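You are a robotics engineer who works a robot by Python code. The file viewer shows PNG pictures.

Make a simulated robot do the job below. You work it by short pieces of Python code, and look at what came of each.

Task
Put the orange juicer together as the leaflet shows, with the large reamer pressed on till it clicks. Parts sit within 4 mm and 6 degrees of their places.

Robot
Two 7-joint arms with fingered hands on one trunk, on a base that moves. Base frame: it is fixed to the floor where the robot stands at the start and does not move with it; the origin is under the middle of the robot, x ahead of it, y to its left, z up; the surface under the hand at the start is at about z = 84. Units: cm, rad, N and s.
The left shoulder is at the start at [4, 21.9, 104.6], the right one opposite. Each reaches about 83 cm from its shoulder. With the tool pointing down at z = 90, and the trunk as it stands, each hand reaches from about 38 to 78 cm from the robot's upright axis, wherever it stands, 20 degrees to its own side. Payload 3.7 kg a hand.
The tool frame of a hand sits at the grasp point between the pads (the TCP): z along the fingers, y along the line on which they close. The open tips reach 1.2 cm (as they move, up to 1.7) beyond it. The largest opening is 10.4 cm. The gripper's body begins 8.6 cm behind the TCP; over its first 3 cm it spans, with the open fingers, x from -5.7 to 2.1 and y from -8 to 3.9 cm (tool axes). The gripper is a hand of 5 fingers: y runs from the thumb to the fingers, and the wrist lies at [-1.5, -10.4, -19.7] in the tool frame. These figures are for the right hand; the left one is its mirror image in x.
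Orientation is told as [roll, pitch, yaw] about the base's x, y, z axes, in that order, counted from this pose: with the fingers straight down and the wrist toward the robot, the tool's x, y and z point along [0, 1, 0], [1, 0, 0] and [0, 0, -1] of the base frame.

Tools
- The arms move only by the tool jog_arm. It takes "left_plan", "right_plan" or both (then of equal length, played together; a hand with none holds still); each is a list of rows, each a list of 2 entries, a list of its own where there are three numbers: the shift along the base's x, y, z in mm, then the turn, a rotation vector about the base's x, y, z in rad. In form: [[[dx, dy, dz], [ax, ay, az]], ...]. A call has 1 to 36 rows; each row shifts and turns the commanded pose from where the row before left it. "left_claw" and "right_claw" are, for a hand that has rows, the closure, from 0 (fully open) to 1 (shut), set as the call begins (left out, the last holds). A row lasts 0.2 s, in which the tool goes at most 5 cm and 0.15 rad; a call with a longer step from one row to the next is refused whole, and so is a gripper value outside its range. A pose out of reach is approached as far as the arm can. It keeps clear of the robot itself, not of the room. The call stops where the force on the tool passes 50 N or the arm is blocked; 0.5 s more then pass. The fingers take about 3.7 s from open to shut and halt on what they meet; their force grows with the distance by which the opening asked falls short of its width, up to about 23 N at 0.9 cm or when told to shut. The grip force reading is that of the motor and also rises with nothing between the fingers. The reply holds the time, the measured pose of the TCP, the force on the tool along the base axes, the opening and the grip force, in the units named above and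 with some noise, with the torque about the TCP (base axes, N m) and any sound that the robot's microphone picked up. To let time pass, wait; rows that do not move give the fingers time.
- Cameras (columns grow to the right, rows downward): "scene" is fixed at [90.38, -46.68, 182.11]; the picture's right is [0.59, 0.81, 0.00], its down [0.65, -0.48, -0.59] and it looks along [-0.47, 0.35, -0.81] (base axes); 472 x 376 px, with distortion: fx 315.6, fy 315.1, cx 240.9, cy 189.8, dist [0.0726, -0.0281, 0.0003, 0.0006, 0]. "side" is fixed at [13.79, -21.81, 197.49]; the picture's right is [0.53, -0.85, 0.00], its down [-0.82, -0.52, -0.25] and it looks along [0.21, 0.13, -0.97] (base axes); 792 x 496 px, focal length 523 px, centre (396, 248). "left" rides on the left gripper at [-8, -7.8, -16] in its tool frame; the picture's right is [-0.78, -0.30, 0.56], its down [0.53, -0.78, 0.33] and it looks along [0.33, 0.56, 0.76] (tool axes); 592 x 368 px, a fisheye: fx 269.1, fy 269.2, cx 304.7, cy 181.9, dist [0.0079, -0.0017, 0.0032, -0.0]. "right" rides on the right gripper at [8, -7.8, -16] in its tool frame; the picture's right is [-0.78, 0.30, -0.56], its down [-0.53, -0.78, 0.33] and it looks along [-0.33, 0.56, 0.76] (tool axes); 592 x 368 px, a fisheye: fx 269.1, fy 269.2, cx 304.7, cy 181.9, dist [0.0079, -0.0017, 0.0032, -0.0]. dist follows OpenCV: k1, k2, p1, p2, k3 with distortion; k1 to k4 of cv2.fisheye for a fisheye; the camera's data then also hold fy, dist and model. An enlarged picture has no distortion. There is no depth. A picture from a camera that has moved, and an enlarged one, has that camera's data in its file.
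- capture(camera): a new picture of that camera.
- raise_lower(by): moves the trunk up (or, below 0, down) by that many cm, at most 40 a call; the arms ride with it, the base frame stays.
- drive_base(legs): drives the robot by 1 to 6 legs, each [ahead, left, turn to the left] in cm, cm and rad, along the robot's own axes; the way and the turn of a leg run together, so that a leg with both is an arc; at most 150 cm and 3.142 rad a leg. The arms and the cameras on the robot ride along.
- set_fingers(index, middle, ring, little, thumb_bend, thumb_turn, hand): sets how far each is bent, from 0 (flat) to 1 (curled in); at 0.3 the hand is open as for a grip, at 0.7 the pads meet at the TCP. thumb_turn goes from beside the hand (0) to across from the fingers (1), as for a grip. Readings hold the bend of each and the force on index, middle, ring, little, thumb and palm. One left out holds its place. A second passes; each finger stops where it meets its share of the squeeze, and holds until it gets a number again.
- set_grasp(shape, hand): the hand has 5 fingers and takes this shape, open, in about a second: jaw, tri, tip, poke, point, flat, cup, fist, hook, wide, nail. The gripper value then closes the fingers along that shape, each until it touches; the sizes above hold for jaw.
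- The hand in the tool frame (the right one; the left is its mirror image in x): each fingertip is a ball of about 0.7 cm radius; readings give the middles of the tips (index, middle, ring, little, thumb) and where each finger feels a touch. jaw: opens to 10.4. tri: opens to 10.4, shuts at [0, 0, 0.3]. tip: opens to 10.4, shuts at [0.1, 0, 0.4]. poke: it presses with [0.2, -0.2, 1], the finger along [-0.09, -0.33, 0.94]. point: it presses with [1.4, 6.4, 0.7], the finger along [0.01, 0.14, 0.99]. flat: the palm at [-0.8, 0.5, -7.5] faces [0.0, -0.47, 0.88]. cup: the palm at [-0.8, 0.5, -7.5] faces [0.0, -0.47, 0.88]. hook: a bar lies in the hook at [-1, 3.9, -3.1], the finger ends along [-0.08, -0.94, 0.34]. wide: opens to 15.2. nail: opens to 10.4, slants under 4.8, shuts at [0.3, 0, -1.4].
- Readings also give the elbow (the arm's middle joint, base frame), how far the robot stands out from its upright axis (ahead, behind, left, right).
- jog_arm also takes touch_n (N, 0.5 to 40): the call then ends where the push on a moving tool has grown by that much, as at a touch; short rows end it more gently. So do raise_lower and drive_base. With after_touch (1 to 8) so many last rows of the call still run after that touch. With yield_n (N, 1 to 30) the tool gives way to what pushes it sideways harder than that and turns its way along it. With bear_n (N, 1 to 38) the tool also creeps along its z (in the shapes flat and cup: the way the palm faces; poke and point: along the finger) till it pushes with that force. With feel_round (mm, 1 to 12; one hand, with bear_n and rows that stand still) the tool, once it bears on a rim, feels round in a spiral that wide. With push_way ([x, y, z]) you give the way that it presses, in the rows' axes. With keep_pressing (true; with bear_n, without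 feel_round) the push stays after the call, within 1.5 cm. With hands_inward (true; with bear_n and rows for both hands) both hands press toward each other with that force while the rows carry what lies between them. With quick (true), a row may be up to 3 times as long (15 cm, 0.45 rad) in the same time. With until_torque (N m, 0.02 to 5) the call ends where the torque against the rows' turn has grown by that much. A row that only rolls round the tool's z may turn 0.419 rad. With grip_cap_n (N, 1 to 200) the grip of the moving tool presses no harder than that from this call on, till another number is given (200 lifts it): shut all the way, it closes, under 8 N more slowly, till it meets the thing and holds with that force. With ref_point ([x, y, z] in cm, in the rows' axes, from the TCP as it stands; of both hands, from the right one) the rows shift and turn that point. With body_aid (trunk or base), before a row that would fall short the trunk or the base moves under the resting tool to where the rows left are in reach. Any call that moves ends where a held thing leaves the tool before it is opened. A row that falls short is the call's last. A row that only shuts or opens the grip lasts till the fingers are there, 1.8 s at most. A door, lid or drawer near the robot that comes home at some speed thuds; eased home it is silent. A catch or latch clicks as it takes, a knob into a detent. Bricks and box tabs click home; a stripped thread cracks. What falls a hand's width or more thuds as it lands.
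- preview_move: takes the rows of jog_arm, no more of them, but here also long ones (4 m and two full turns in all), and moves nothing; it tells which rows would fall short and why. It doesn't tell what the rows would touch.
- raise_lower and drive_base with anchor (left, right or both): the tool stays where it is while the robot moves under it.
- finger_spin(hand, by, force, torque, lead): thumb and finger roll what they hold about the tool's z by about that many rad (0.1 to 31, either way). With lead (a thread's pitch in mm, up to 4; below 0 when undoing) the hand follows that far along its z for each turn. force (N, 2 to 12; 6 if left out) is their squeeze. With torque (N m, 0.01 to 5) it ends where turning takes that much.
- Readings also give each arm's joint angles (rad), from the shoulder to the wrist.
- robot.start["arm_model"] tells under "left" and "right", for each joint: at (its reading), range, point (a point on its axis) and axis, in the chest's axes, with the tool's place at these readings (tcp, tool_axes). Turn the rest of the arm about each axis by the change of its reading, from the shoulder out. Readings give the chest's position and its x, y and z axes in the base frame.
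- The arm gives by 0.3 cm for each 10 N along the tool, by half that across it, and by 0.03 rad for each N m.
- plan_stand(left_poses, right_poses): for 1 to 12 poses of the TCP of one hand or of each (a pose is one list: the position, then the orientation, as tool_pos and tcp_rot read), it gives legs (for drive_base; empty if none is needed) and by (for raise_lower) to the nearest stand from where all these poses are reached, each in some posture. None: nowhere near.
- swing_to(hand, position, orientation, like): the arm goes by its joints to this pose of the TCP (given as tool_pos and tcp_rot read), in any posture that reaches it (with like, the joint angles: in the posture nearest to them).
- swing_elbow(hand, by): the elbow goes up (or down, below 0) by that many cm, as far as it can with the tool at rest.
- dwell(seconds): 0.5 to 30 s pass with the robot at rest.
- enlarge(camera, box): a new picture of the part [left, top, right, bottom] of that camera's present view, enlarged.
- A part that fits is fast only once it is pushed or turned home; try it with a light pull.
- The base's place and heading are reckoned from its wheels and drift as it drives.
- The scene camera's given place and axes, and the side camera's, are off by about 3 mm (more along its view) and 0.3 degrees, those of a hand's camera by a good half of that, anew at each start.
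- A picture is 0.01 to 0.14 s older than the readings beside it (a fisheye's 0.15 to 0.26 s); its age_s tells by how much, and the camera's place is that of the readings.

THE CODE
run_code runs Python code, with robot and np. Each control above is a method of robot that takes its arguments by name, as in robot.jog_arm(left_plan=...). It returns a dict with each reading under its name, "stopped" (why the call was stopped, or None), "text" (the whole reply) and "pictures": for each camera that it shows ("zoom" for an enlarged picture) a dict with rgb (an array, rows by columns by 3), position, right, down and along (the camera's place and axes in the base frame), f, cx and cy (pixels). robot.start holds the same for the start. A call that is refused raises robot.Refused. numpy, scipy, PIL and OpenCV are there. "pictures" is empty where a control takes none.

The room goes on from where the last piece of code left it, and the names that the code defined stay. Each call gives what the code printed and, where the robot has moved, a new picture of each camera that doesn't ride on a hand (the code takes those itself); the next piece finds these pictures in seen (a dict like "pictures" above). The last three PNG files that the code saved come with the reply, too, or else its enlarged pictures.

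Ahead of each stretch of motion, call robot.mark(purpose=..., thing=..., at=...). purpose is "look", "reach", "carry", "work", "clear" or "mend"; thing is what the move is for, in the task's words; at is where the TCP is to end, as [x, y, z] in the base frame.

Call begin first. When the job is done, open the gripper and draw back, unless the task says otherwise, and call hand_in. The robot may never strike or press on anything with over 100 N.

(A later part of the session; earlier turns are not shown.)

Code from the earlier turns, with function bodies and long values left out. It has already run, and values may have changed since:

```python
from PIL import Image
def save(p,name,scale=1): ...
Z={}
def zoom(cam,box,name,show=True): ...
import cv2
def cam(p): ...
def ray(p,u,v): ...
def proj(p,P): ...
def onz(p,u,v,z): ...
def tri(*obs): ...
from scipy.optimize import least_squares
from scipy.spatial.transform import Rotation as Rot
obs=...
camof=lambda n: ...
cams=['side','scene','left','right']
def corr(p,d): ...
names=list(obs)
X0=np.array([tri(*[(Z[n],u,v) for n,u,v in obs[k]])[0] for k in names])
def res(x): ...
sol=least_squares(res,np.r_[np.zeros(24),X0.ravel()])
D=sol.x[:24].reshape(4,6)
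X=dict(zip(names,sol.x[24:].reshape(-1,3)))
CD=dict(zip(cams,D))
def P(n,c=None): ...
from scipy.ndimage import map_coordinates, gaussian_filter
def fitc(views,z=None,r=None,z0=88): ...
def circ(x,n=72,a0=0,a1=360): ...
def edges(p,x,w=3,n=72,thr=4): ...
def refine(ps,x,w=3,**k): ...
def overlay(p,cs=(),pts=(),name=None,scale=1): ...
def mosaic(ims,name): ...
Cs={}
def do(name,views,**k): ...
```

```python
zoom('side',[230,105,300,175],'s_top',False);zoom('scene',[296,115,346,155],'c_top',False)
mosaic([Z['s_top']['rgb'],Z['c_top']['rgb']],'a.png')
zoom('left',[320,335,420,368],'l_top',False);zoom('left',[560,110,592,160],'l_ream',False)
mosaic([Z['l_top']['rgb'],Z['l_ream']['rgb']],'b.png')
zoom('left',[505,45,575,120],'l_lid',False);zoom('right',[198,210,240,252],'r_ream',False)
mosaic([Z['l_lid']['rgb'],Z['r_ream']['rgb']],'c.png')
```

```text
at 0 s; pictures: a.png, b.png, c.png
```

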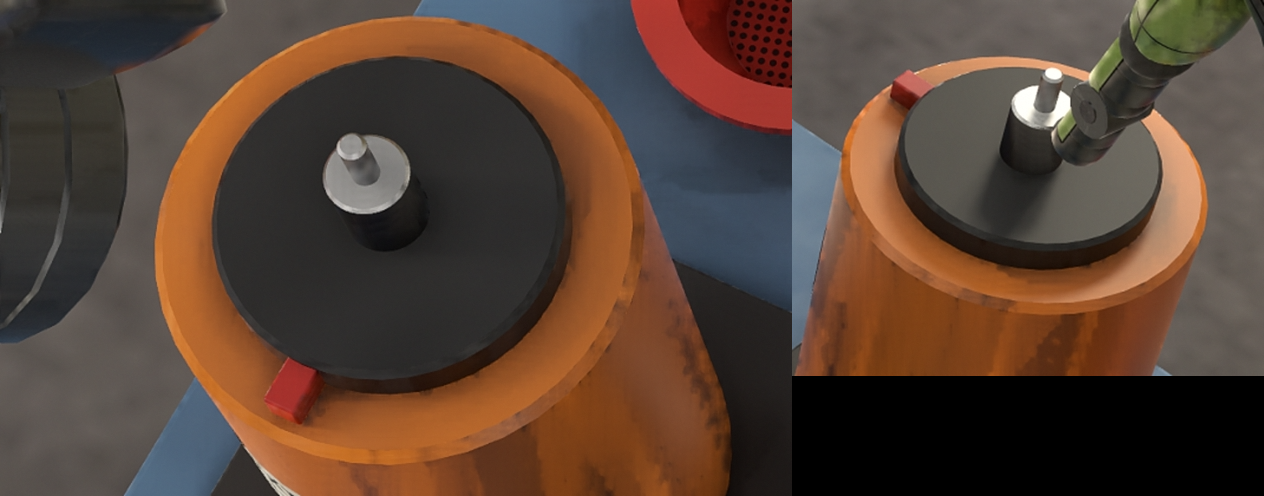

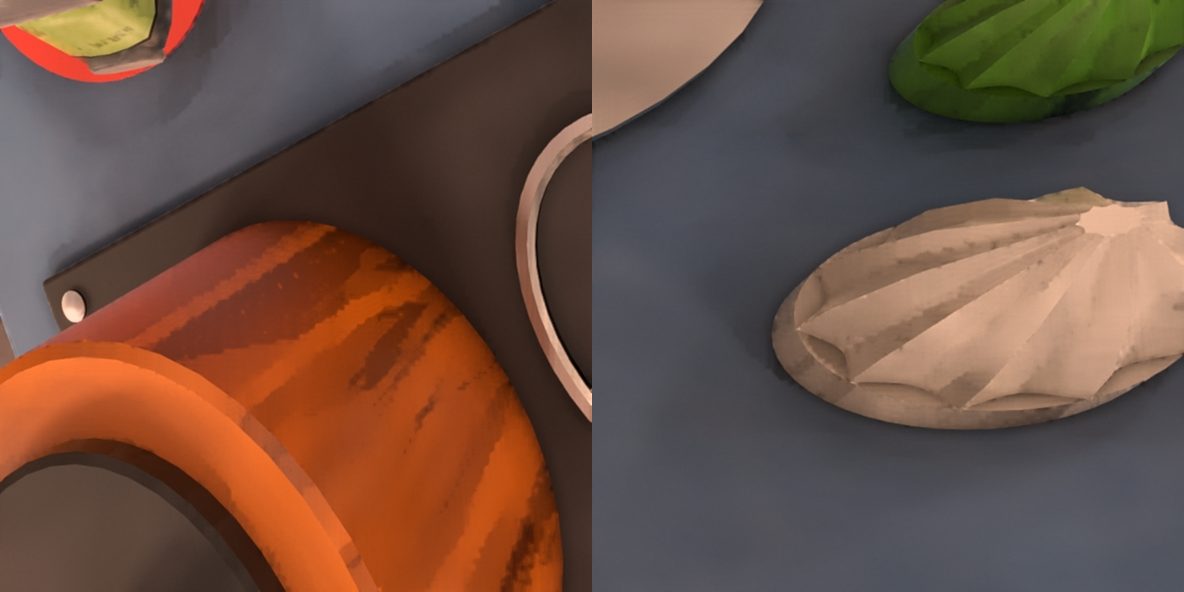

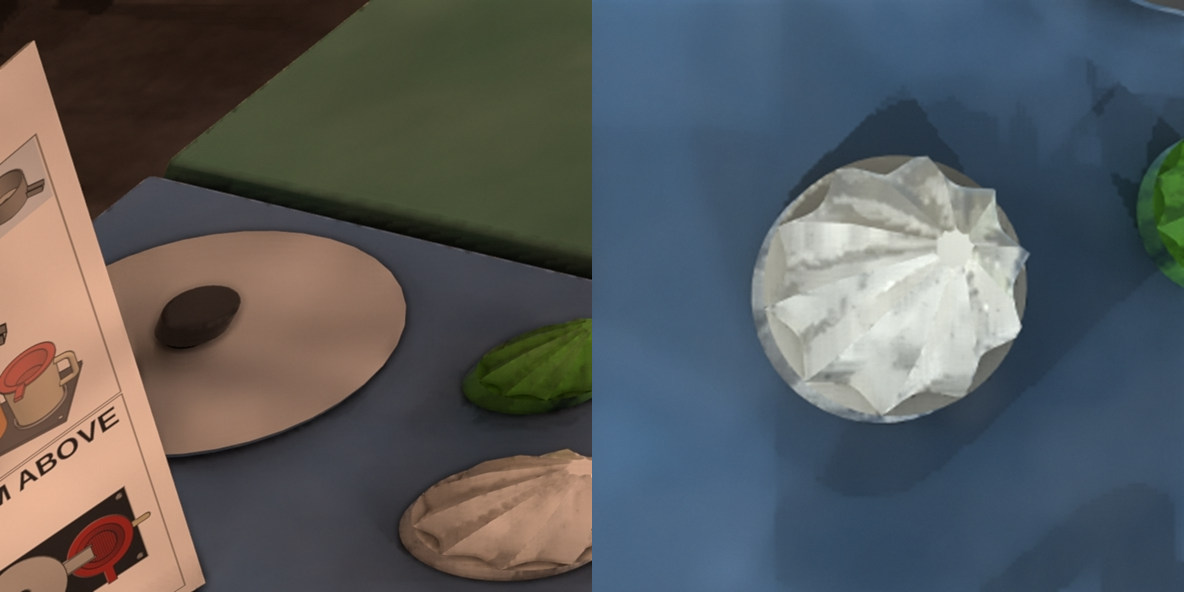

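```python
zoom('left',[365,205,430,275],'l_p5',False);zoom('left',[370,130,435,190],'l_p2',False)
mosaic([Z['l_p5']['rgb'],Z['l_p2']['rgb']],'a.png')
zoom('left',[420,85,485,150],'l_p3',False);zoom('left',[465,50,525,115],'l_p4',False)
mosaic([Z['l_p3']['rgb'],Z['l_p4']['rgb']],'b.png')
zoom('left',[405,185,470,245],'l_p6',False);zoom('right',[140,115,205,180],'r_p8',False)
mosaic([Z['l_p6']['rgb'],Z['r_p8']['rgb']],'c.png')
```

```text
at 0 s; pictures: a.png, b.png, c.png
```

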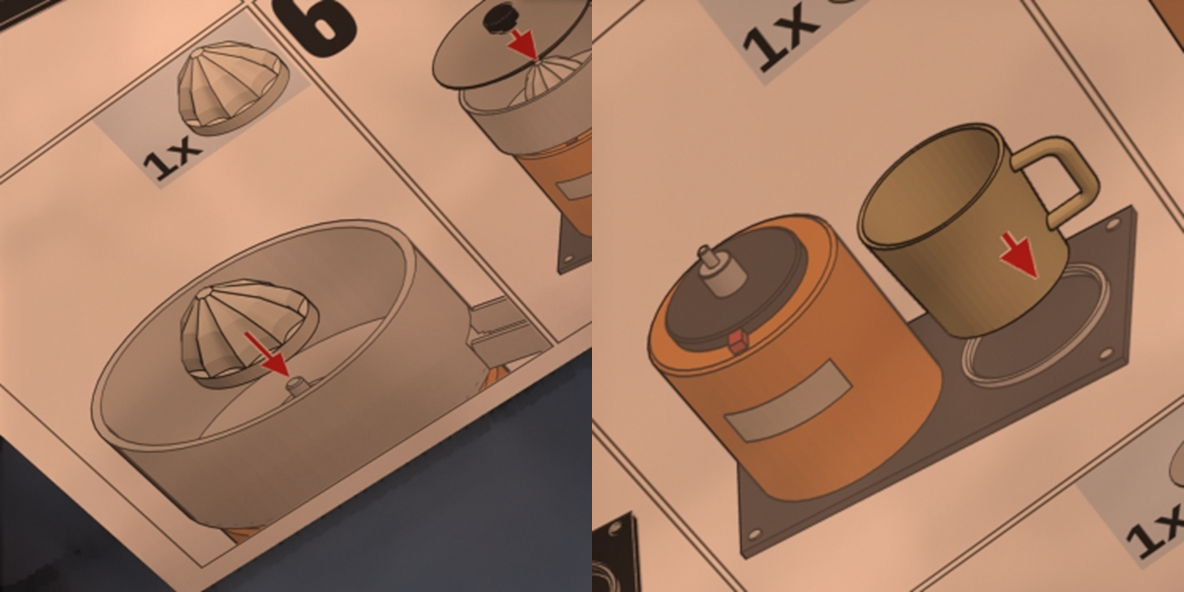

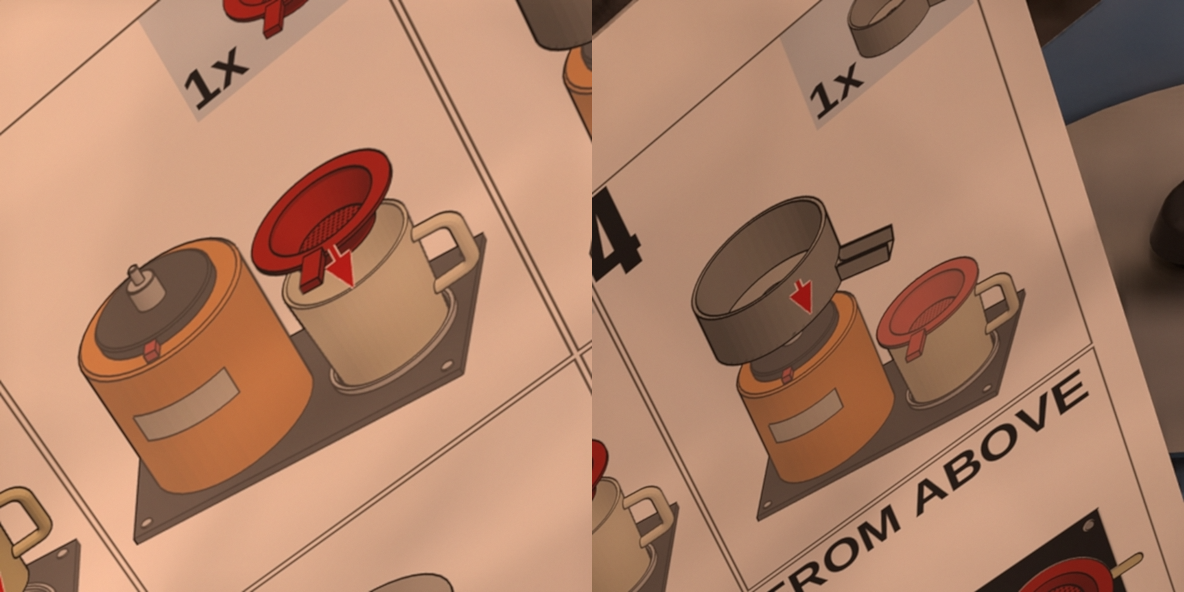

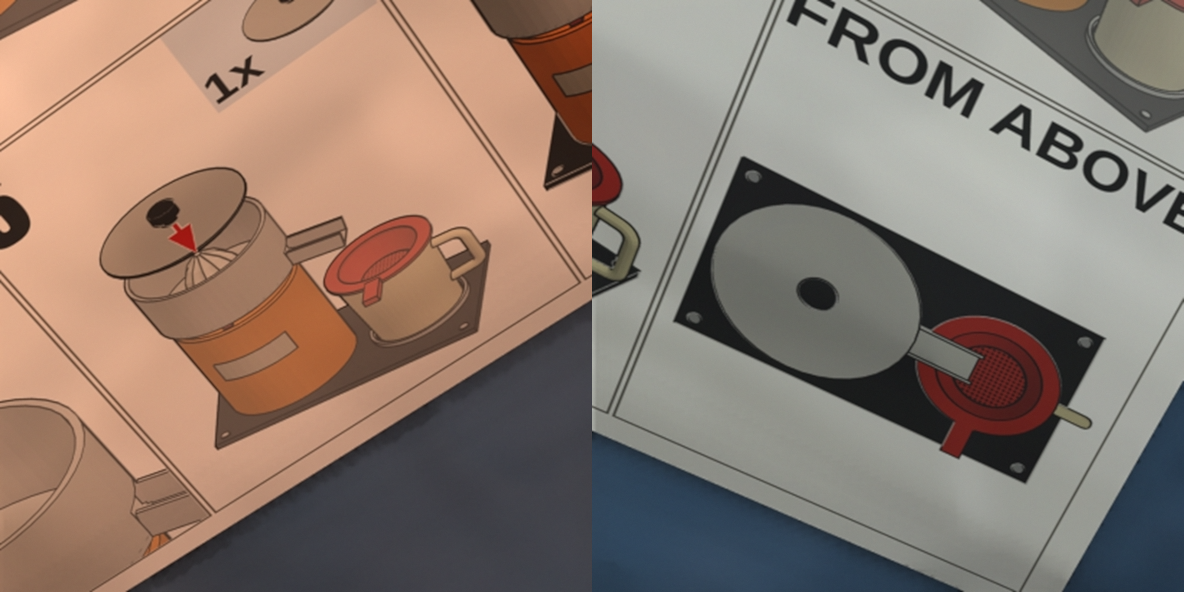

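```python
Dd=X['A']+X['C']-X['B']
src=np.array([[1018-592,467],[1085-592,342],[753-592,176],[693-592,318]],np.float32)
H=cv2.getPerspectiveTransform(src,np.array([X['A'][:2],X['B'][:2],X['C'][:2],Dd[:2]],np.float32))
h=lambda u,v:cv2.perspectiveTransform(np.array([[[u-592,v]]],float),H)[0,0]
ang=lambda d:np.degrees(np.arctan2(d[1],d[0]))
print('plate',ang(X['B']-X['A']),ang(X['B']-X['C']),'ring from motor',ang(Cs['ring']-Cs['disc']))
print('leaflet knob',h(817,294),'str',h(989,376),'handle',h(1091,425),ang(h(1091,425)-h(989,376)),'tab',h(950,454),ang(h(950,454)-h(989,376)))
# strainer tab
s=P('s_str');l=P('l_str')
print('tab corners',tri((s,410,47),(l,140,82)),tri((s,449,53),(l,165,58)))
for z in (87.7,88.2):
    q=[onz(s,*u,z) for u in [(410,47),(449,53),(389,139),(432,146)]];print(z,np.array(q),ang((q[0]+q[1])/2-Cs['str'][:3]),ang(q[0]+q[1]-q[2]-q[3]))
do('str_in',[('s_str',[(250,290),(375,179),(503,290),(375,406)]),('c_base',[(328,285),(366,259),(414,298),(375,327)])])
print('str bottom',fitc([(s,[(303,335),(390,261),(475,335),(320,385),(460,375)])],z=84.6))
# mug handle
print('handle',tri((P('s_mug'),423,70),(P('c_mug'),350,238),(P('r_mug'),320,108)))
print('handle root',tri((P('s_mug'),423,148),(P('c_mug'),296,208),(P('r_mug'),318,222)))
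do('mug_in',[('s_mug',[(286,285),(410,157),(553,255),(390,428)]),('c_mug',[(114,165),(215,75),(302,150),(200,237)]),('r_mug',[(134,490),(345,237),(465,370)])])
do('mug_bot',[('s_mug',[(231,320),(250,392),(300,436),(350,447)]),('c_mug',[(240,322),(200,311),(285,308)]),('r_mug',[(111,390),(130,315),(180,250),(240,216)])])
do('ring_in',[('s_base',[(445,328),(513,262),(583,322),(515,391)]),('c_base',[(94,262),(135,231),(188,270),(145,303)]),('l_ring',[(113,275),(178,212),(318,365),(262,425)])])
do('shaft',[('s_top',[(323,175),(411,175),(367,213),(385,138)]),('c_top',[(1012-792,103),(1040-792,127),(1030-792,87)])],z0=105)
do('pin',[('s_top',[(336,147),(366,147),(351,133),(351,161)]),('c_top',[(1042-792,76),(1062-792,76),(1052-792,68),(1052-792,83)])],z0=106)
do('body',[('s_top',[(156,245),(405,16),(400,464)]),('c_top',[(841-792,160),(1208-792,200),(1040-792,314)])],z0=101)
print('key',tri((P('s_top'),265,402),(P('c_top'),909-792,71)),tri((P('s_top'),294,417),(P('c_top'),892-792,80)))
do('knob',[('c_lid',[(262,229),(300,229),(281,210)]),('r_lid',[(370,142),(399,171),(341,168),(372,199)]),('s_lid',[(442,120),(414,148),(442,176)])])
print('ream tip',tri((P('r_ream'),955-592,248),(P('l_ream'),1108-592,220),(P('s_lid'),309,374)))
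print('ream ribs',tri((P('r_ream'),767-592,307),(P('l_ream'),853-592,383)),tri((P('r_ream'),805-592,380),(P('l_ream'),963-592,407)),tri((P('r_ream'),777-592,226),(P('l_ream'),797-592,329)))
print('ream bottom',fitc([(P('r_ream'),[(752-592,290),(790-592,385),(880-592,423),(765-592,235)]),(P('l_ream'),[(772-592,335),(830-592,402),(970-592,430),(1100-592,403)])]))
print('leaflet top',tri((P('left0'),731/1.5,4/1.5),(P('right0'),406/1.5,73/1.5),(corr(robot.start['pictures']['side'],CD['side']),582,85)))
print('leaflet top L',tri((P('left0'),408/1.5,271/1.5),(corr(robot.start['pictures']['scene'],CD['scene']),395,187)))
print('table',tri((P('r_lid'),543,123),(P('s_lid'),647,78),(P('l_lid'),150,177)),tri((P('r_bowl'),498,295),(P('c_mug'),3,229)),tri((P('l_bowl'),112,482),(P('c_base'),158,62)))
```

```text
plate 6.671677264840634 -83.37882137574199 ring from motor -83.31127521031644
leaflet knob [40.093 26.358] str [41.73  12.511] handle [42.738  3.681] -83.48470176492279 tab [32.79  11.389] -172.85061107704684
tab corners (array([65.71, 30.55, 90.02]), [0.19, 0.19]) (array([67.17, 30.19, 87.66]), [0.08, 0.08])
87.7 [[66.695 31.49  87.7  ]
 [67.206 30.251 87.7  ]
 [63.432 30.116 87.7  ]
 [63.982 28.753 87.7  ]] 23.172952245759962 23.87385788655566
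88.2 [[66.454 31.247 88.2  ]
 [66.963 30.014 88.2  ]
 [63.206 29.88  88.2  ]
 [63.753 28.523 88.2  ]] 22.36584171390014 23.8738578865558
str_in [58.532 27.286 87.688  4.17 ] 0.025 [58.511 27.27  87.678  4.172] 0.034
str bottom (array([58.585, 27.337, 84.549,  2.882]), 0.027010901887298683)
handle (array([ 46.29, -34.05,  93.71]), [0.18, 0.07, 0.16])
handle root (array([ 43.37, -35.49,  94.43]), [0.08, 0.05, 0.12])
mug_in [ 38.515 -37.795  95.598   4.882] 0.047 [ 38.526 -37.779  95.692   4.85 ] 0.036
mug_bot [ 38.488 -37.73   84.166   4.563] 0.037 [ 38.526 -37.735  84.196   4.555] 0.048
ring_in [41.703 12.419 85.651  4.699] 0.073 [41.691 12.393 85.577  4.76 ] 0.049
Traceback (most recent call last):
  File "code13", line 21, in <module>
    do('shaft',[('s_top',[(323,175),(411,175),(367,213),(385,138)]),('c_top',[(1012-792,103),(1040-792,127),(1030-792,87)])],z0=105)
    ~~^^^^^^^^^^^^^^^^^^^^^^^^^^^^^^^^^^^^^^^^^^^^^^^^^^^^^^^^^^^^^^^^^^^^^^^^^^^^^^^^^^^^^^^^^^^^^^^^^^^^^^^^^^^^^^^^^^^^^^^^^^^^^^
  File "code10", line 38, in do
    v=[(P(n),pts) for n,pts in views];x,e=fitc(v,**k);x2,e2=refine([p for p,_ in v],x,2.5,**k);Cs[name]=x2;print(name,x,round(e,3),x2,round(e2,3))
                                                            ~~~~~~^^^^^^^^^^^^^^^^^^^^^^^^^^^^
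  File "code10", line 23, in refine
    for _ in range(2): x,e=fitc([(p,edges(p,x,w)) for p in ps],z0=x[2],**k)
                           ~~~~^^^^^^^^^^^^^^^^^^^^^^^^^^^^^^^^^^^^^^^^^^^^
TypeError: fitc() got multiple values for keyword argument 'z0'
at 0 s; pictures: none, as the robot has not moved
```

```python
def do(name,views,z0=88,**k):
    v=[(P(n),pts) for n,pts in views];x,e=fitc(v,z0=z0,**k);x2,e2=refine([p for p,_ in v],x,2.5,**k);Cs[name]=x2;print(name,x,round(e,3),x2,round(e2,3))
do('shaft',[('s_top',[(323,175),(411,175),(367,213),(385,138)]),('c_top',[(1012-792,103),(1040-792,127),(1030-792,87)])],z0=105)
do('pin',[('s_top',[(336,147),(366,147),(351,133),(351,161)]),('c_top',[(1042-792,76),(1062-792,76),(1052-792,68),(1052-792,83)])],z0=106)
do('body',[('s_top',[(156,245),(405,16),(400,464)]),('c_top',[(841-792,160),(1208-792,200),(1040-792,314)])],z0=101)
print('key',tri((P('s_top'),265,402),(P('c_top'),909-792,71)),tri((P('s_top'),294,417),(P('c_top'),892-792,80)))
do('knob',[('c_lid',[(262,229),(300,229),(281,210)]),('r_lid',[(370,142),(399,171),(341,168),(372,199)]),('s_lid',[(442,120),(414,148),(442,176)])])
print('ream tip',tri((P('r_ream'),955-592,248),(P('l_ream'),1108-592,220),(P('s_lid'),309,374)))
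print('ream ribs',tri((P('r_ream'),767-592,307),(P('l_ream'),853-592,383)),tri((P('r_ream'),805-592,380),(P('l_ream'),963-592,407)),tri((P('r_ream'),777-592,226),(P('l_ream'),797-592,329)))
print('ream bottom',fitc([(P('r_ream'),[(752-592,290),(790-592,385),(880-592,423),(765-592,235)]),(P('l_ream'),[(772-592,335),(830-592,402),(970-592,430),(1100-592,403)])]))
S0=corr(robot.start['pictures']['side'],CD['side']);C0=corr(robot.start['pictures']['scene'],CD['scene'])
print('leaflet top',tri((P('left0'),731/1.5,4/1.5),(P('right0'),406/1.5,73/1.5),(S0,582,85)))
print('leaflet top L',tri((P('left0'),408/1.5,271/1.5),(C0,395,187)))
print('table',tri((P('r_lid'),543,123),(P('s_lid'),647,78),(P('l_lid'),150,177)),tri((P('r_bowl'),498,295),(P('c_mug'),3,229)),tri((P('l_bowl'),112,482),(P('c_base'),158,62)))
zoom('right',[260,120,470,330],'r_hand');zoom('scene',[310,30,400,170],'c_lhand');zoom('scene',[110,95,230,245],'c_rhand')
```

```text
shaft [ 40.101  26.33  104.696   1.166] 0.042 [ 40.093  26.319 104.69    1.189] 0.027
pin [ 40.084  26.339 106.249   0.405] 0.02 [ 40.087  26.315 106.293   0.396] 0.022
body [ 40.128  26.332 100.878   6.974] 0.031 [ 40.1    26.34  100.897   6.983] 0.026
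key (array([ 33.74,  26.07, 101.96]), [0.07, 0.07]) (array([ 33.79,  25.08, 102.06]), [0.08, 0.08])
knob [ 75.759 -33.174  87.621   1.588] 0.094 [ 75.698 -33.202  87.86    1.536] 0.049
ream tip (array([ 59.22, -33.  ,  88.88]), [0.05, 0.04, 0.0])
ream ribs (array([ 58.65, -31.17,  83.07]), [0.63, 0.63]) (array([ 57.53, -32.8 ,  81.91]), [0.26, 0.26]) (array([ 59.93, -30.26,  85.09]), [0.81, 0.81])
ream bottom (array([ 59.189, -32.974,  84.094,   2.872]), 0.027224674672224974)
leaflet top (array([ 77.77, -22.06, 110.66]), [0.27, 0.21, 0.06])
leaflet top L (array([ 73.17,  19.48, 110.48]), [0.13, 0.13])
table (array([ 88.18, -41.81,  83.88]), [0.08, 0.03, 0.11]) (array([ 29.2 , -48.62,  84.48]), [0.05, 0.05]) (array([20.01, 34.38, 85.4 ]), [0.07, 0.07])
at 0 s; pictures: r_hand.png, c_lhand.png, c_rhand.png
```

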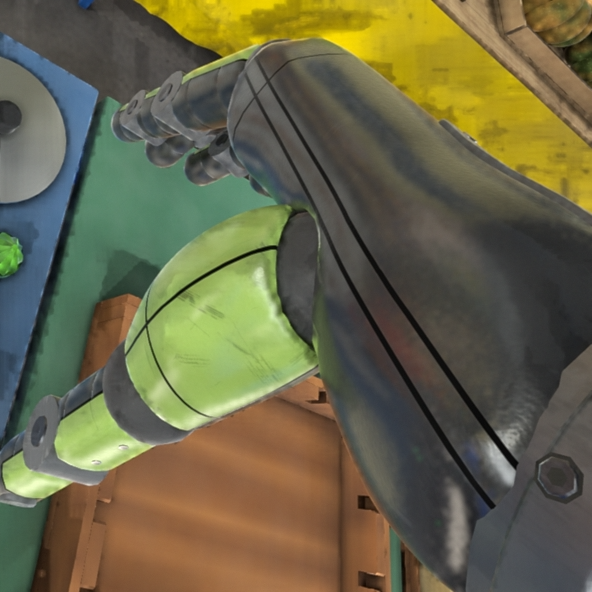

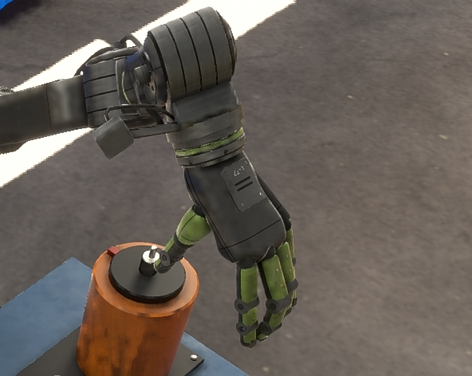

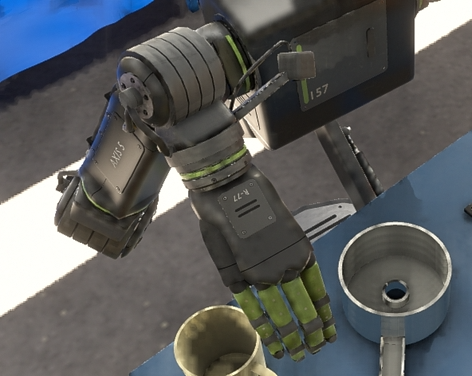

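```python
AM=robot.start['arm_model']
R0=np.array([[0,1,0],[1,0,0],[0,0,-1.]]).T
def Rtool(rpy): return Rot.from_euler('xyz',rpy).as_matrix()@R0
def Ryaw(d): return Rtool([0,0,np.radians(d)])
def fk(hand,q,chest):
    m=AM[hand];R=np.eye(3);t=np.zeros(3);pts=[]
    for i in range(7):
        p=np.array(m['point'][i]);a=np.array(m['axis'][i]);a/=np.linalg.norm(a)
        pts.append(R@p+t+chest)
        Ri=Rot.from_rotvec(a*(q[i]-m['at'][i])).as_matrix()
        t=t+R@(p-Ri@p);R=R@Ri
    return R@np.array(m['tcp'])+t+chest,R@np.array(m['tool_axes']).T,np.array(pts)
def ik(hand,pos,R,chest,q0,w=.02):
    rg=np.array(AM[hand]['range'])
    def f(q):
        p,Rq,_=fk(hand,q,chest);return np.r_[p-pos,20*Rot.from_matrix(Rq@R.T).as_rotvec(),w*(q-q0)]
    s=least_squares(f,np.clip(q0,rg[:,0]+.03,rg[:,1]-.03),bounds=(rg[:,0]+.02,rg[:,1]-.02),max_nfev=40)
    return s.x,np.linalg.norm(s.fun[:6])
def track(hand,q,way,chest,n=8):
    for (p0,y0),(p1,y1) in zip(way[:-1],way[1:]):
        em=0
        for s in np.linspace(0,1,n+1)[1:]:
            q,e=ik(hand,np.array(p0)*(1-s)+np.array(p1)*s,Ryaw(y0*(1-s)+y1*s),chest,q,.3);em=max(em,e)
        print('  ',p1,y1,'err %.2f'%em,np.round(q,2),'elbow',fk(hand,q,chest)[2][3].round(0))
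    return q
st=robot.start
for up in (0,17):
    ch=np.array([0.17,0.03,104.47+up]);print('up',up)
    track('right',np.array(st['right_joint angles']),[([51.7,-32.1,118.8+up],0),([38.5,-37.8,94],100),([41.7,12.4,95],-9),([41.3,-13,105],80),([41.3,-13,87],80),([40.1,26.3,112],35),([59.2,-33,85.3],0),([40.1,26.3,115],45)],ch)
    track('left',np.array(st['left_joint angles']),[([58.2,11.2,120.9+up],0),([58.5,27.3,87],70),([55,22,108],30),([41.7,12.4,96],-126)],ch)
print(robot.plan_stand(left_poses=[[58.5,27.3,87,0,0,1.22],[41.7,12.4,96,0,0,-2.2]],right_poses=[[38.5,-37.8,94,0,0,1.75],[41.7,12.4,95,0,0,-.15],[41.3,-13,87,0,0,1.4],[40.1,26.3,112,0,0,.6]])['text'])
```

```text
up 0
   [38.5, -37.8, 94] 100 err 0.00 [ 1.03  1.16 -0.51  1.53  2.03 -1.99 -1.22] elbow [ 16. -51.  99.]
   [41.7, 12.4, 95] -9 err 0.00 [ 1.64 -0.14 -1.31  1.62  0.99 -1.99  1.71] elbow [ 35. -16. 107.]
   [41.3, -13, 105] 80 err 0.00 [ 1.47  0.66 -0.7   1.75  1.83 -1.76 -0.22] elbow [ 30. -40. 103.]
   [41.3, -13, 87] 80 err 0.00 [ 1.02  0.81 -0.77  1.97  1.61 -1.45 -0.4 ] elbow [ 24. -44.  94.]
   [40.1, 26.3, 112] 35 err 0.07 [ 2.21 -0.38 -1.37  0.9   1.62 -1.41  0.78] elbow [ 27.  -8. 122.]
   [59.2, -33, 85.3] 0 err 0.01 [ 1.71  1.   -1.76  1.54  1.27 -0.96  0.66] elbow [ 23. -47. 107.]
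   [40.1, 26.3, 115] 45 err 0.06 [ 2.3  -0.38 -1.45  0.78  1.87 -1.34  0.51] elbow [ 25.  -8. 124.]
   [58.5, 27.3, 87] 70 err 0.00 [ 1.66  0.57 -1.64  1.37 -2.09  1.83 -1.2 ] elbow [ 32.  38. 107.]
   [55, 22, 108] 30 err 0.00 [ 2.    0.62 -1.45  1.49 -1.89  1.83 -1.88] elbow [ 28.  39. 116.]
   [41.7, 12.4, 96] -126 err 18.72 [ 1.23  0.39 -0.54  2.09 -1.35  1.99 -2.98] elbow [33. 33. 96.]
up 17
   [38.5, -37.8, 94] 100 err 0.00 [ 0.6   1.18 -0.53  1.54  1.9  -1.64 -1.53] elbow [ 13. -51. 112.]
   [41.7, 12.4, 95] -9 err 0.02 [ 0.95 -0.16 -1.24  1.65  0.23 -1.99  1.44] elbow [ 30. -15. 104.]
   [41.3, -13, 105] 80 err 0.00 [ 0.98  0.76 -0.68  1.97  1.58 -1.54 -0.38] elbow [ 25. -43. 110.]
   [41.3, -13, 87] 80 err 0.00 [ 0.62  0.76 -0.8   1.85  1.35 -1.21 -0.66] elbow [ 19. -43. 103.]
   [40.1, 26.3, 112] 35 err 0.01 [ 1.52 -0.38 -1.17  1.31  0.87 -1.59  0.93] elbow [ 33.  -8. 121.]
   [59.2, -33, 85.3] 0 err 0.00 [ 0.96  0.89 -1.16  1.39  0.87 -0.86  0.6 ] elbow [ 22. -45. 110.]
   [40.1, 26.3, 115] 45 err 0.00 [ 1.6  -0.35 -1.14  1.28  1.01 -1.52  0.75] elbow [ 33.  -9. 123.]
   [58.5, 27.3, 87] 70 err 0.00 [ 1.36  0.51 -1.71  1.25 -2.26  1.58 -1.07] elbow [ 32.  36. 115.]
   [55, 22, 108] 30 err 0.00 [ 1.73  0.74 -1.59  1.76 -2.08  1.61 -1.63] elbow [ 28.  42. 125.]
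   [41.7, 12.4, 96] -126 err 13.01 [ 2.09  0.53 -2.55  2.2  -2.32  0.17 -2.98] elbow [ 29.  37. 134.]
legs: [[7.5, 0.0, 0.0], [0.0, 0.0, 0.262]]
by: 10.0
at 0 s; pictures: scene, side
```

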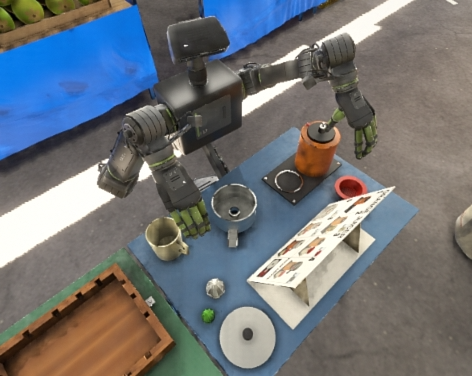

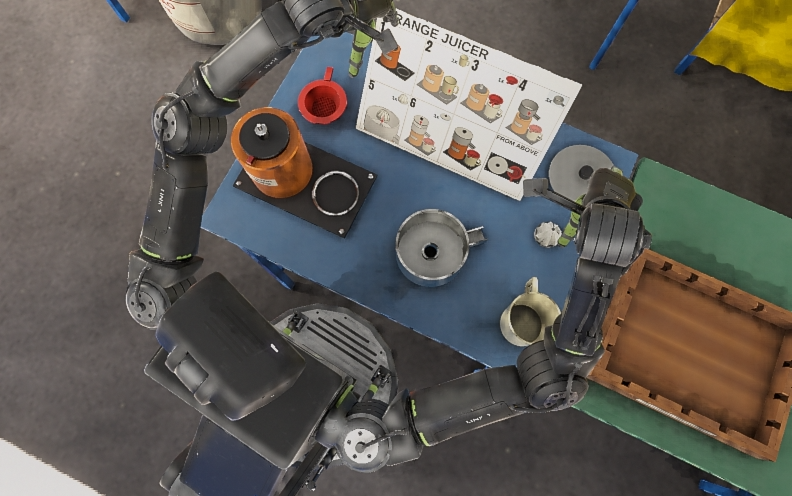

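```python
def rowsfor(way):
    return [[list((np.array(b[0])-np.array(a[0]))*10.),[0,0,float(np.radians(b[1]-a[1]))]] for a,b in zip(way[:-1],way[1:])]
r=robot.preview_move(right_plan=rowsfor([([51.67,-32.12,118.8],0),([38.5,-37.8,102],110),([38.5,-37.8,94],110),([38.5,-37.8,107],100),([41.7,12.4,107],2),([41.7,12.4,95],2)]))
print({k:v for k,v in r.items() if k not in('pictures',)})
def swivels(hand,pos,R,chest,qref,N=14):
    rng=np.random.default_rng(0);rg=np.array(AM[hand]['range']);out=[]
    for i in range(N):
        q0=np.array(qref)+rng.normal(0,.7,7);q,e=ik(hand,np.array(pos,float),R,chest,q0)
        if e<.05 and np.sign(q[5])==np.sign(qref[5]): out.append((q,fk(hand,q,chest)[2][3]))
    out.sort(key=lambda o:o[1][2]);return out
for fw,up in ((0,17),(6,17),(6,10)):
    ch=np.array([0.17+fw,0.03,104.47+up]);print(fw,up)
    for hand,pos,y,qr in [('left',[58.5,27.3,87],70,[1.36,.5,-1.7,1.25,-2.2,1.5,-1]),('left',[58.5,27.3,87],-25,[1.36,.5,-1.7,1.25,-2.2,1.0,-2.5]),('left',[41.7,12.4,96],139,[1.36,.5,-1.7,1.25,-2.2,1.5,0]),('left',[41.7,12.4,96],187,[1.36,.5,-1.7,1.25,-1.5,1.5,1]),('left',[41.7,12.4,96],234,[1.36,.5,-1.7,1.25,-1,1.5,2])]:
        o=swivels(hand,pos,Ryaw(y),ch,qr)
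        print(' ',hand,pos,y,len(o))
        if o:
            for k in (0,-1): print('     ',o[k][0].round(2),o[k][1].round(0))
```

```text
{'stopped': None, 'text': 'every row is in reach\nright fingertips at the last pose, as now bent (base frame): [[47.4, 13.3, 94.8], [47.6, 11.6, 94.7], [47.6, 9.9, 95.1], [47.5, 8.4, 97.0], [35.8, 12.3, 94.9]]', 'every row is in reach': '', 'right fingertips at the last pose, as now bent (base frame)': [[47.4, 13.3, 94.8], [47.6, 11.6, 94.7], [47.6, 9.9, 95.1], [47.5, 8.4, 97.0], [35.8, 12.3, 94.9]]}
0 17
  left [58.5, 27.3, 87] 70 14
      [ 1.02  0.46 -1.1   1.25 -2.72  1.77 -1.33] [ 29.  35. 107.]
      [ 1.76  0.28 -2.55  1.25 -1.65  1.13 -0.89] [ 35.  30. 126.]
  left [58.5, 27.3, 87] -25 14
      [ 1.32  0.89 -1.68  1.4  -1.78  0.61 -2.98] [ 25.  45. 116.]
      [ 1.76  0.73 -2.43  1.4  -1.36  0.25 -2.98] [ 28.  42. 125.]
  left [41.7, 12.4, 96] 139 14
      [ 1.55  0.31 -1.74  1.45 -1.29  1.99  0.46] [ 35.  30. 121.]
      [ 2.01  0.03 -2.48  1.45 -0.72  1.5   0.15] [ 33.  22. 134.]
  left [41.7, 12.4, 96] 187 14
      [ 1.26  0.43 -1.27  1.38 -1.29  1.99  1.17] [ 32.  34. 113.]
      [ 1.95  0.23 -2.45  1.38 -0.45  1.42  0.7 ] [ 33.  28. 132.]
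  left [41.7, 12.4, 96] 234 14
      [ 0.94  0.54 -0.8   1.59 -1.47  1.8   1.88] [ 27.  37. 106.]
      [ 1.98  0.51 -2.42  1.59 -0.37  1.01  1.29] [ 31.  36. 132.]
6 17
  left [58.5, 27.3, 87] 70 14
      [ 0.91  0.58 -1.06  1.56 -2.72  1.91 -1.24] [ 32.  38. 105.]
      [ 1.84  0.37 -2.55  1.56 -1.78  1.18 -0.68] [ 39.  33. 128.]
  left [58.5, 27.3, 87] -25 14
      [ 0.75  0.97 -0.93  1.68 -2.1   0.91 -2.97] [ 24.  47. 108.]
      [ 1.87  0.84 -2.55  1.68 -2.04  0.23 -2.32] [ 31.  45. 126.]
  left [41.7, 12.4, 96] 139 14
      [ 1.49  0.39 -1.66  1.72 -1.27  1.99  0.69] [ 40.  32. 119.]
      [ 2.11  0.04 -2.49  1.72 -0.68  1.35  0.27] [ 38.  22. 137.]
  left [41.7, 12.4, 96] 187 14
      [ 1.13  0.51 -1.15  1.68 -1.29  1.99  1.37] [ 36.  36. 110.]
      [ 2.05  0.29 -2.47  1.68 -0.45  1.25  0.78] [ 38.  30. 134.]
  left [41.7, 12.4, 96] 234 14
      [ 0.83  0.63 -0.76  1.87 -1.45  1.76  2.02] [ 30.  40. 105.]
      [ 2.07  0.58 -2.47  1.87 -0.42  0.85  1.37] [ 35.  38. 133.]
6 10
  left [58.5, 27.3, 87] 70 14
      [ 1.14  0.66 -1.21  1.65 -2.49  1.99 -1.17] [ 34.  40. 104.]
      [ 2.02  0.4  -2.55  1.65 -1.67  1.23 -0.76] [ 37.  33. 126.]
  left [58.5, 27.3, 87] -25 14
      [ 0.81  0.98 -0.8   1.76 -2.05  1.1  -2.97] [ 25.  48. 103.]
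      [ 2.06  0.89 -2.55  1.76 -1.69  0.35 -2.64] [ 29.  46. 123.]
  left [41.7, 12.4, 96] 139 14
      [ 1.71  0.39 -1.71  1.74 -1.06  1.99  0.68] [ 40.  32. 119.]
      [ 2.28  0.07 -2.46  1.74 -0.58  1.47  0.21] [ 35.  23. 134.]
  left [41.7, 12.4, 96] 187 14
      [ 1.33  0.53 -1.21  1.69 -1.08  1.99  1.45] [ 38.  37. 109.]
      [ 2.2   0.31 -2.44  1.69 -0.37  1.38  0.8 ] [ 36.  31. 131.]
  left [41.7, 12.4, 96] 234 14
      [ 0.98  0.62 -0.72  1.88 -1.31  1.83  2.15] [ 33.  39. 101.]
      [ 2.25  0.6  -2.45  1.88 -0.35  0.98  1.42] [ 32.  39. 130.]
at 0 s; pictures: scene, side
```

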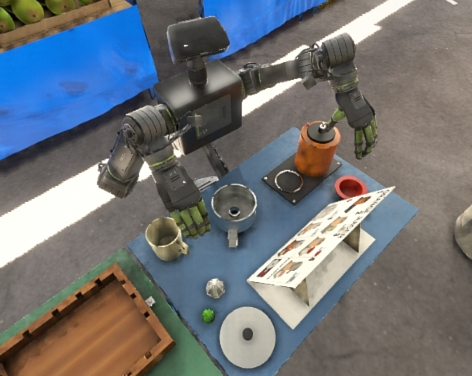

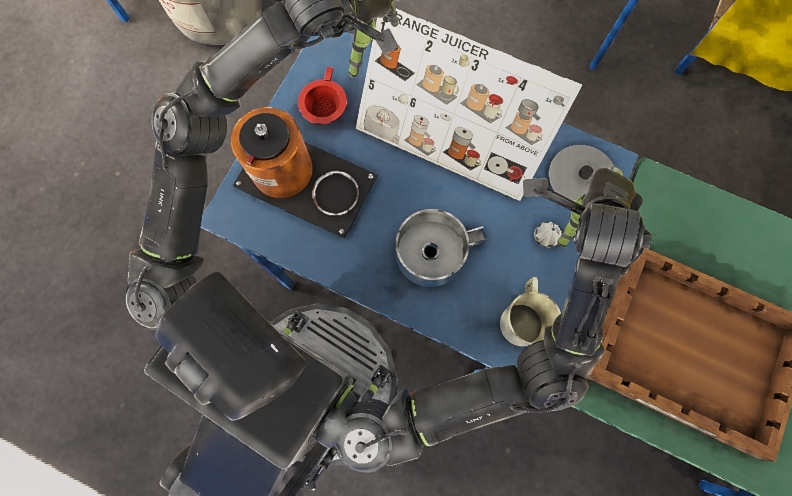

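```python
def totool(r,hand,Xw): return Rtool(r[hand+'_tcp_rot']).T@(np.array(Xw)-np.array(r[hand+'_tool_pos']))
def tips(r,hand): return np.array(r[hand+'_tool_pos'])+np.array(r[hand+'_fingertips'])@Rtool(r[hand+'_tcp_rot']).T
x,e=tri((P('s_str'),641,35),(P('c_top'),297,110),(P('l_str'),263,195));print('thumb IP',totool(st,'left',x),e)
zoom('scene',[320,90,390,165],'c_lh',False);zoom('left',[200,120,370,335],'l_lh',False)
mosaic([overlay(P('c_lh'),pts=tips(st,'left'),scale=1.5),overlay(P('l_lh'),pts=tips(st,'left'))],'a.png')
zoom('right',[0,0,120,100],'r_lh',False);zoom('side',[330,0,420,85],'s_lh',False)
mosaic([overlay(P('r_lh'),pts=tips(st,'left')),overlay(P('s_lh'),pts=tips(st,'left'))],'b.png')
zoom('scene',[155,185,225,245],'c_rh',False)
mosaic([overlay(P('r_hand'),pts=tips(st,'right')),overlay(P('c_rh'),pts=tips(st,'right'),scale=1.5)],'c.png')
```

```text
thumb IP [-1.098 -5.453 -1.964] [0.03, 0.02, 0.05]
at 0 s; pictures: a.png, b.png, c.png
```

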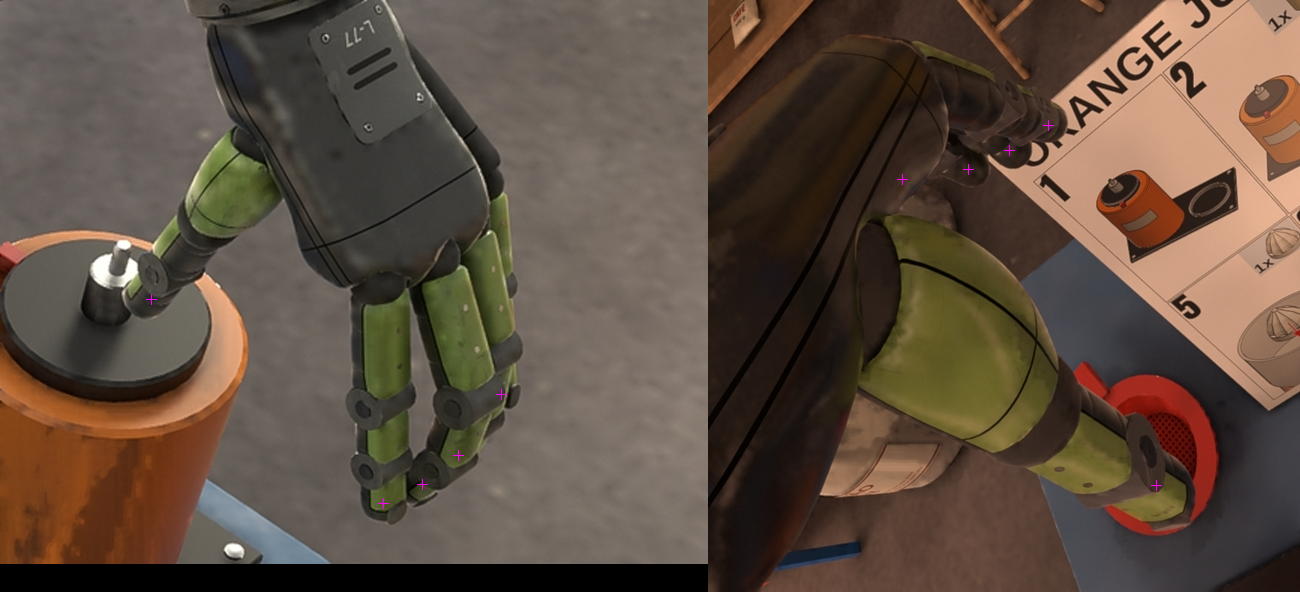

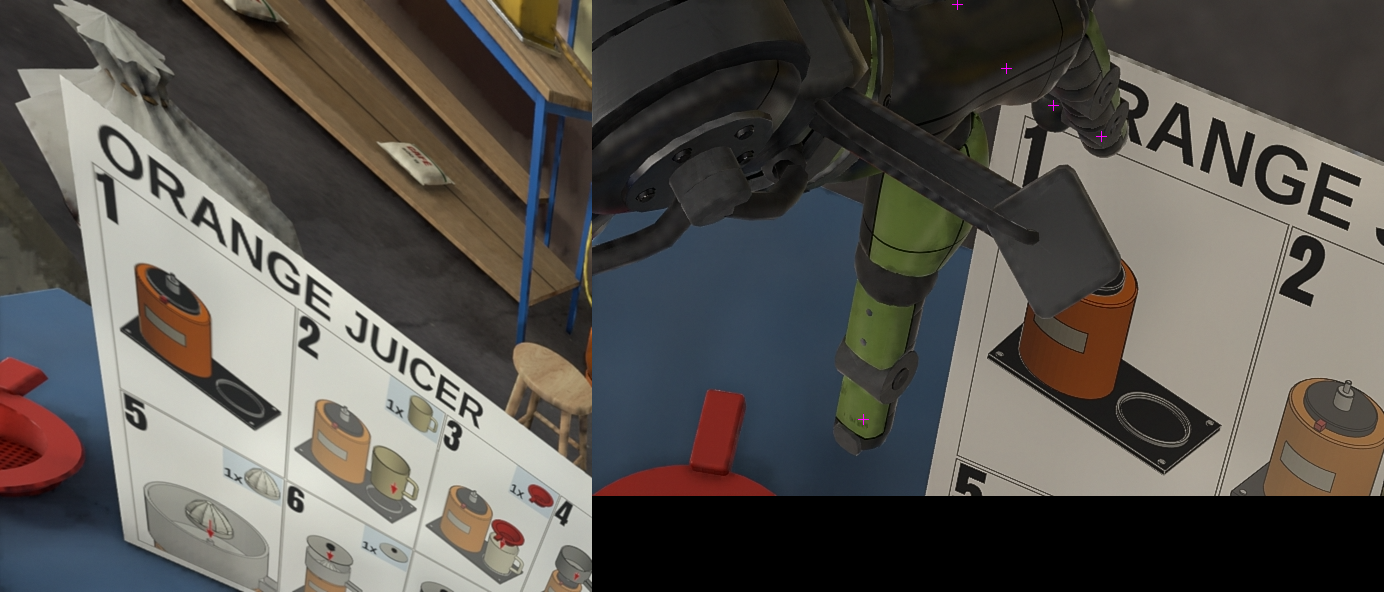

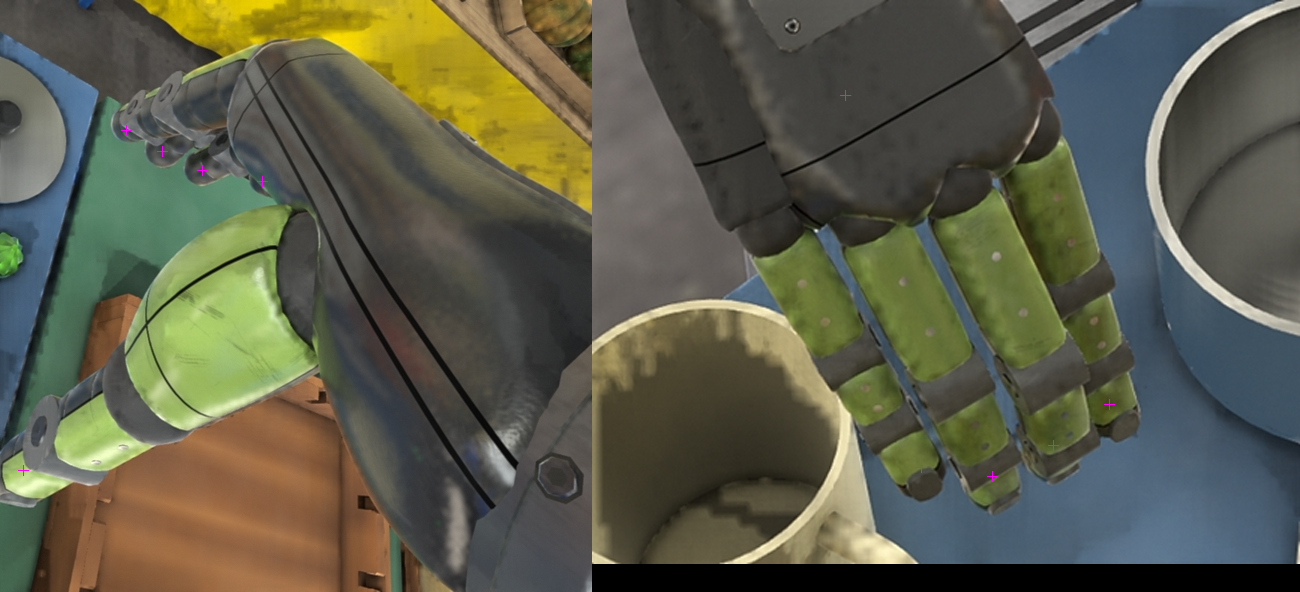

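```python
def best(hand,pos,yaw,base,up,qr):
    Rb=Rot.from_euler('z',base[2]).as_matrix();ch=np.array([0.17,0.03,104.47+up])
    p=Rb.T@(np.array(pos,float)-[base[0],base[1],0]);R=Rb.T@Ryaw(yaw)
    o=swivels(hand,p,R,ch,qr,N=8);rg=np.array(AM[hand]['range'])
    if not o: return None
    m=[np.min(np.r_[q-rg[:,0],rg[:,1]-q]) for q,_ in o];k=int(np.argmax(m));return round(m[k],2),round(o[k][0][3],2)
keys=[('right',[38.5,-37.8,94],115,[.6,1.18,-.53,1.54,1.9,-1.64,-1.53]),('right',[41.7,12.4,95],6,[.95,-.16,-1.5,1.65,.5,-1.8,1.44]),('right',[41.3,-13,87],100,[.62,.76,-.8,1.85,1.35,-1.21,-.66]),('right',[40.1,26.3,112],55,[1.5,-.3,-1.17,1.3,.87,-1.59,.93]),('right',[40.1,26.3,104],55,[1.5,-.3,-1.17,1.3,.87,-1.59,.93]),('right',[75.7,-33.2,87],0,[1.2,.5,-1.16,.7,.87,-.86,.6]),('left',[58.5,27.3,87],60,[1.36,.5,-1.7,1.25,-2.2,1.5,-1]),('left',[41.7,12.4,96],224,[1.36,.5,-1.7,1.25,-1,1.5,2])]
for base in ([0,0,0],[6,0,0],[4.5,0,.12],[4.5,3,.12]):
    print(base,[best(h,p,y,base,16,q) for h,p,y,q in keys])
print('leg foot',onz(S0,290,285,0),'base rim',onz(S0,330,306,25),onz(S0,385,335,25),onz(S0,398,385,25),onz(S0,275,322,25))
print('right leg',onz(S0,475,365,30),onz(S0,475,365,0))
zoom('side',[220,220,500,420],'a')
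```

```text
[0, 0, 0] [(np.float64(0.4), np.float64(1.47)), (np.float64(0.38), np.float64(1.75)), (np.float64(0.8), np.float64(1.72)), (np.float64(0.16), np.float64(1.3)), (np.float64(0.17), np.float64(1.36)), None, (np.float64(0.57), np.float64(1.35)), (np.float64(0.62), np.float64(1.54))]
[6, 0, 0] [(np.float64(0.49), np.float64(1.72)), (np.float64(0.33), np.float64(1.9)), (np.float64(0.55), np.float64(1.96)), (np.float64(0.16), np.float64(1.49)), (np.float64(0.15), np.float64(1.55)), (np.float64(0.69), np.float64(0.72)), (np.float64(0.48), np.float64(1.65)), (np.float64(0.65), np.float64(1.82))]
[4.5, 0, 0.12] [(np.float64(0.55), np.float64(1.74)), (np.float64(0.41), np.float64(1.95)), (np.float64(0.51), np.float64(2.0)), (np.float64(0.29), np.float64(1.55)), (np.float64(0.29), np.float64(1.61)), (np.float64(0.78), np.float64(0.82)), (np.float64(0.57), np.float64(1.45)), (np.float64(0.63), np.float64(1.62))]
[4.5, 3, 0.12] [(np.float64(0.5), np.float64(1.65)), (np.float64(0.46), np.float64(2.05)), (np.float64(0.52), np.float64(1.99)), (np.float64(0.38), np.float64(1.66)), (np.float64(0.38), np.float64(1.72)), (np.float64(0.7), np.float64(0.74)), (np.float64(0.55), np.float64(1.43)), (np.float64(0.66), np.float64(1.61))]
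leg foot [22.813 32.469  0.   ] base rim [22.985 10.322 25.   ] [ 24.723 -10.208  25.   ] [ 13.64 -22.24  25.  ] [ 8.933 22.636 25.   ]
right leg [ 31.641 -39.33   30.   ] [ 34.847 -42.472   0.   ]
at 0 s; pictures: a.png
```

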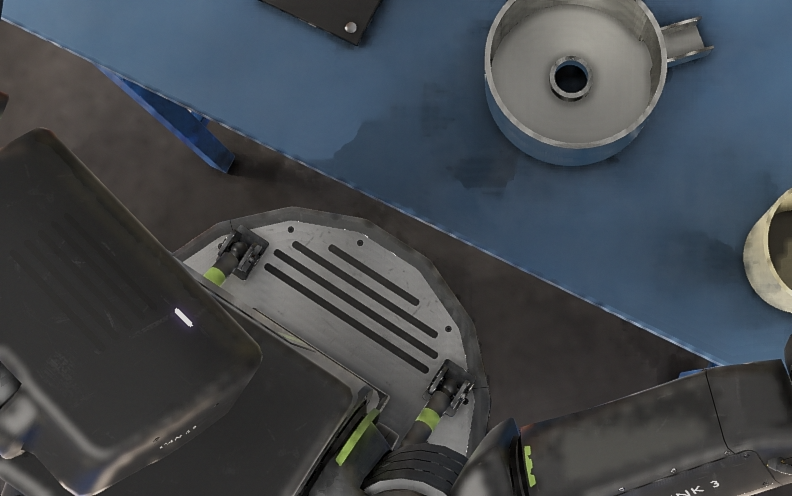

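```python
def show(r,hand=None):
    global L
    L=r
    print('t',r['time_s'],'stopped',r['stopped'])
    for l in r['text'].split('\n'):
        o='left_' if hand=='right' else 'right_' if hand=='left' else '@'
        if not l.startswith((o,'time_s','stands out','chest axes','trunk travel')): print('  ',l)
robot.mark(purpose='reach',thing='mug',at=[38.5,-37.8,94.3])
r=robot.raise_lower(by=16,anchor='right');print(r['stopped'],r['time_s'])
r=robot.drive_base(legs=[[4.5,1.2,0.12]]);print(r['stopped'],r['time_s'])
r=robot.set_grasp(shape='wide',hand='right');show(r)
```

```text
None 2.9
None 4.5
t 5.4 stopped None
   left_tool_pos: [60.82, 19.54, 136.92]
   left_tcp_rot: [0.003, 0.002, 0.12]
   left_contact_force: [0.5, -0.2, -1.0]
   left_torque: [0.02, 0.01, -0.04]
   left_grip_width: 10.38
   left_finger_force: 0.1
   left_shape: jaw
   left_bend: [0.3, 0.3, 0.3, 0.3, 0.3, 0.97]
   left_finger forces: [0.0, 0.0, 0.1, 0.0, 0.0, 0.0]
   left_fingertips: [[-0.64, 5.76, 0.37], [1.17, 5.93, 0.43], [2.81, 5.96, 0.0], [4.31, 5.77, -1.89], [-0.01, -5.91, 0.2]]
   left_joint angles: [2.173, 0.232, -1.333, 0.843, -1.756, 1.71, -2.55]
   left_elbow: [30.45, 32.15, 138.66]
   right_tool_pos: [59.41, -24.22, 118.74]
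   right_tcp_rot: [0.001, 0.003, 0.122]
   right_contact_force: [-0.3, 0.2, 0.0]
   right_torque: [0.0, -0.06, -0.02]
   right_grip_width: 15.04
   right_finger_force: 0.0
   right_shape: wide
   right_bend: [0.14, 0.17, 0.14, 0.05, 0.0, 1.0]
   right_finger forces: [0.0, 0.2, 0.1, 0.0, 0.0, 0.0]
   right_fingertips: [[0.58, 8.26, -1.35], [-1.09, 8.16, -1.19], [-2.87, 8.12, -1.54], [-4.38, 7.45, -3.23], [0.01, -8.26, -1.46]]
   right_joint angles: [1.421, 0.948, -0.723, 1.728, 1.161, -1.775, 0.546]
   right_elbow: [33.26, -42.21, 119.12]
   robot x, y, heading: [4.15, 1.34, 0.122]
   chest position: [4.65, 1.31, 120.49]
at 5 s; pictures: scene, side
```

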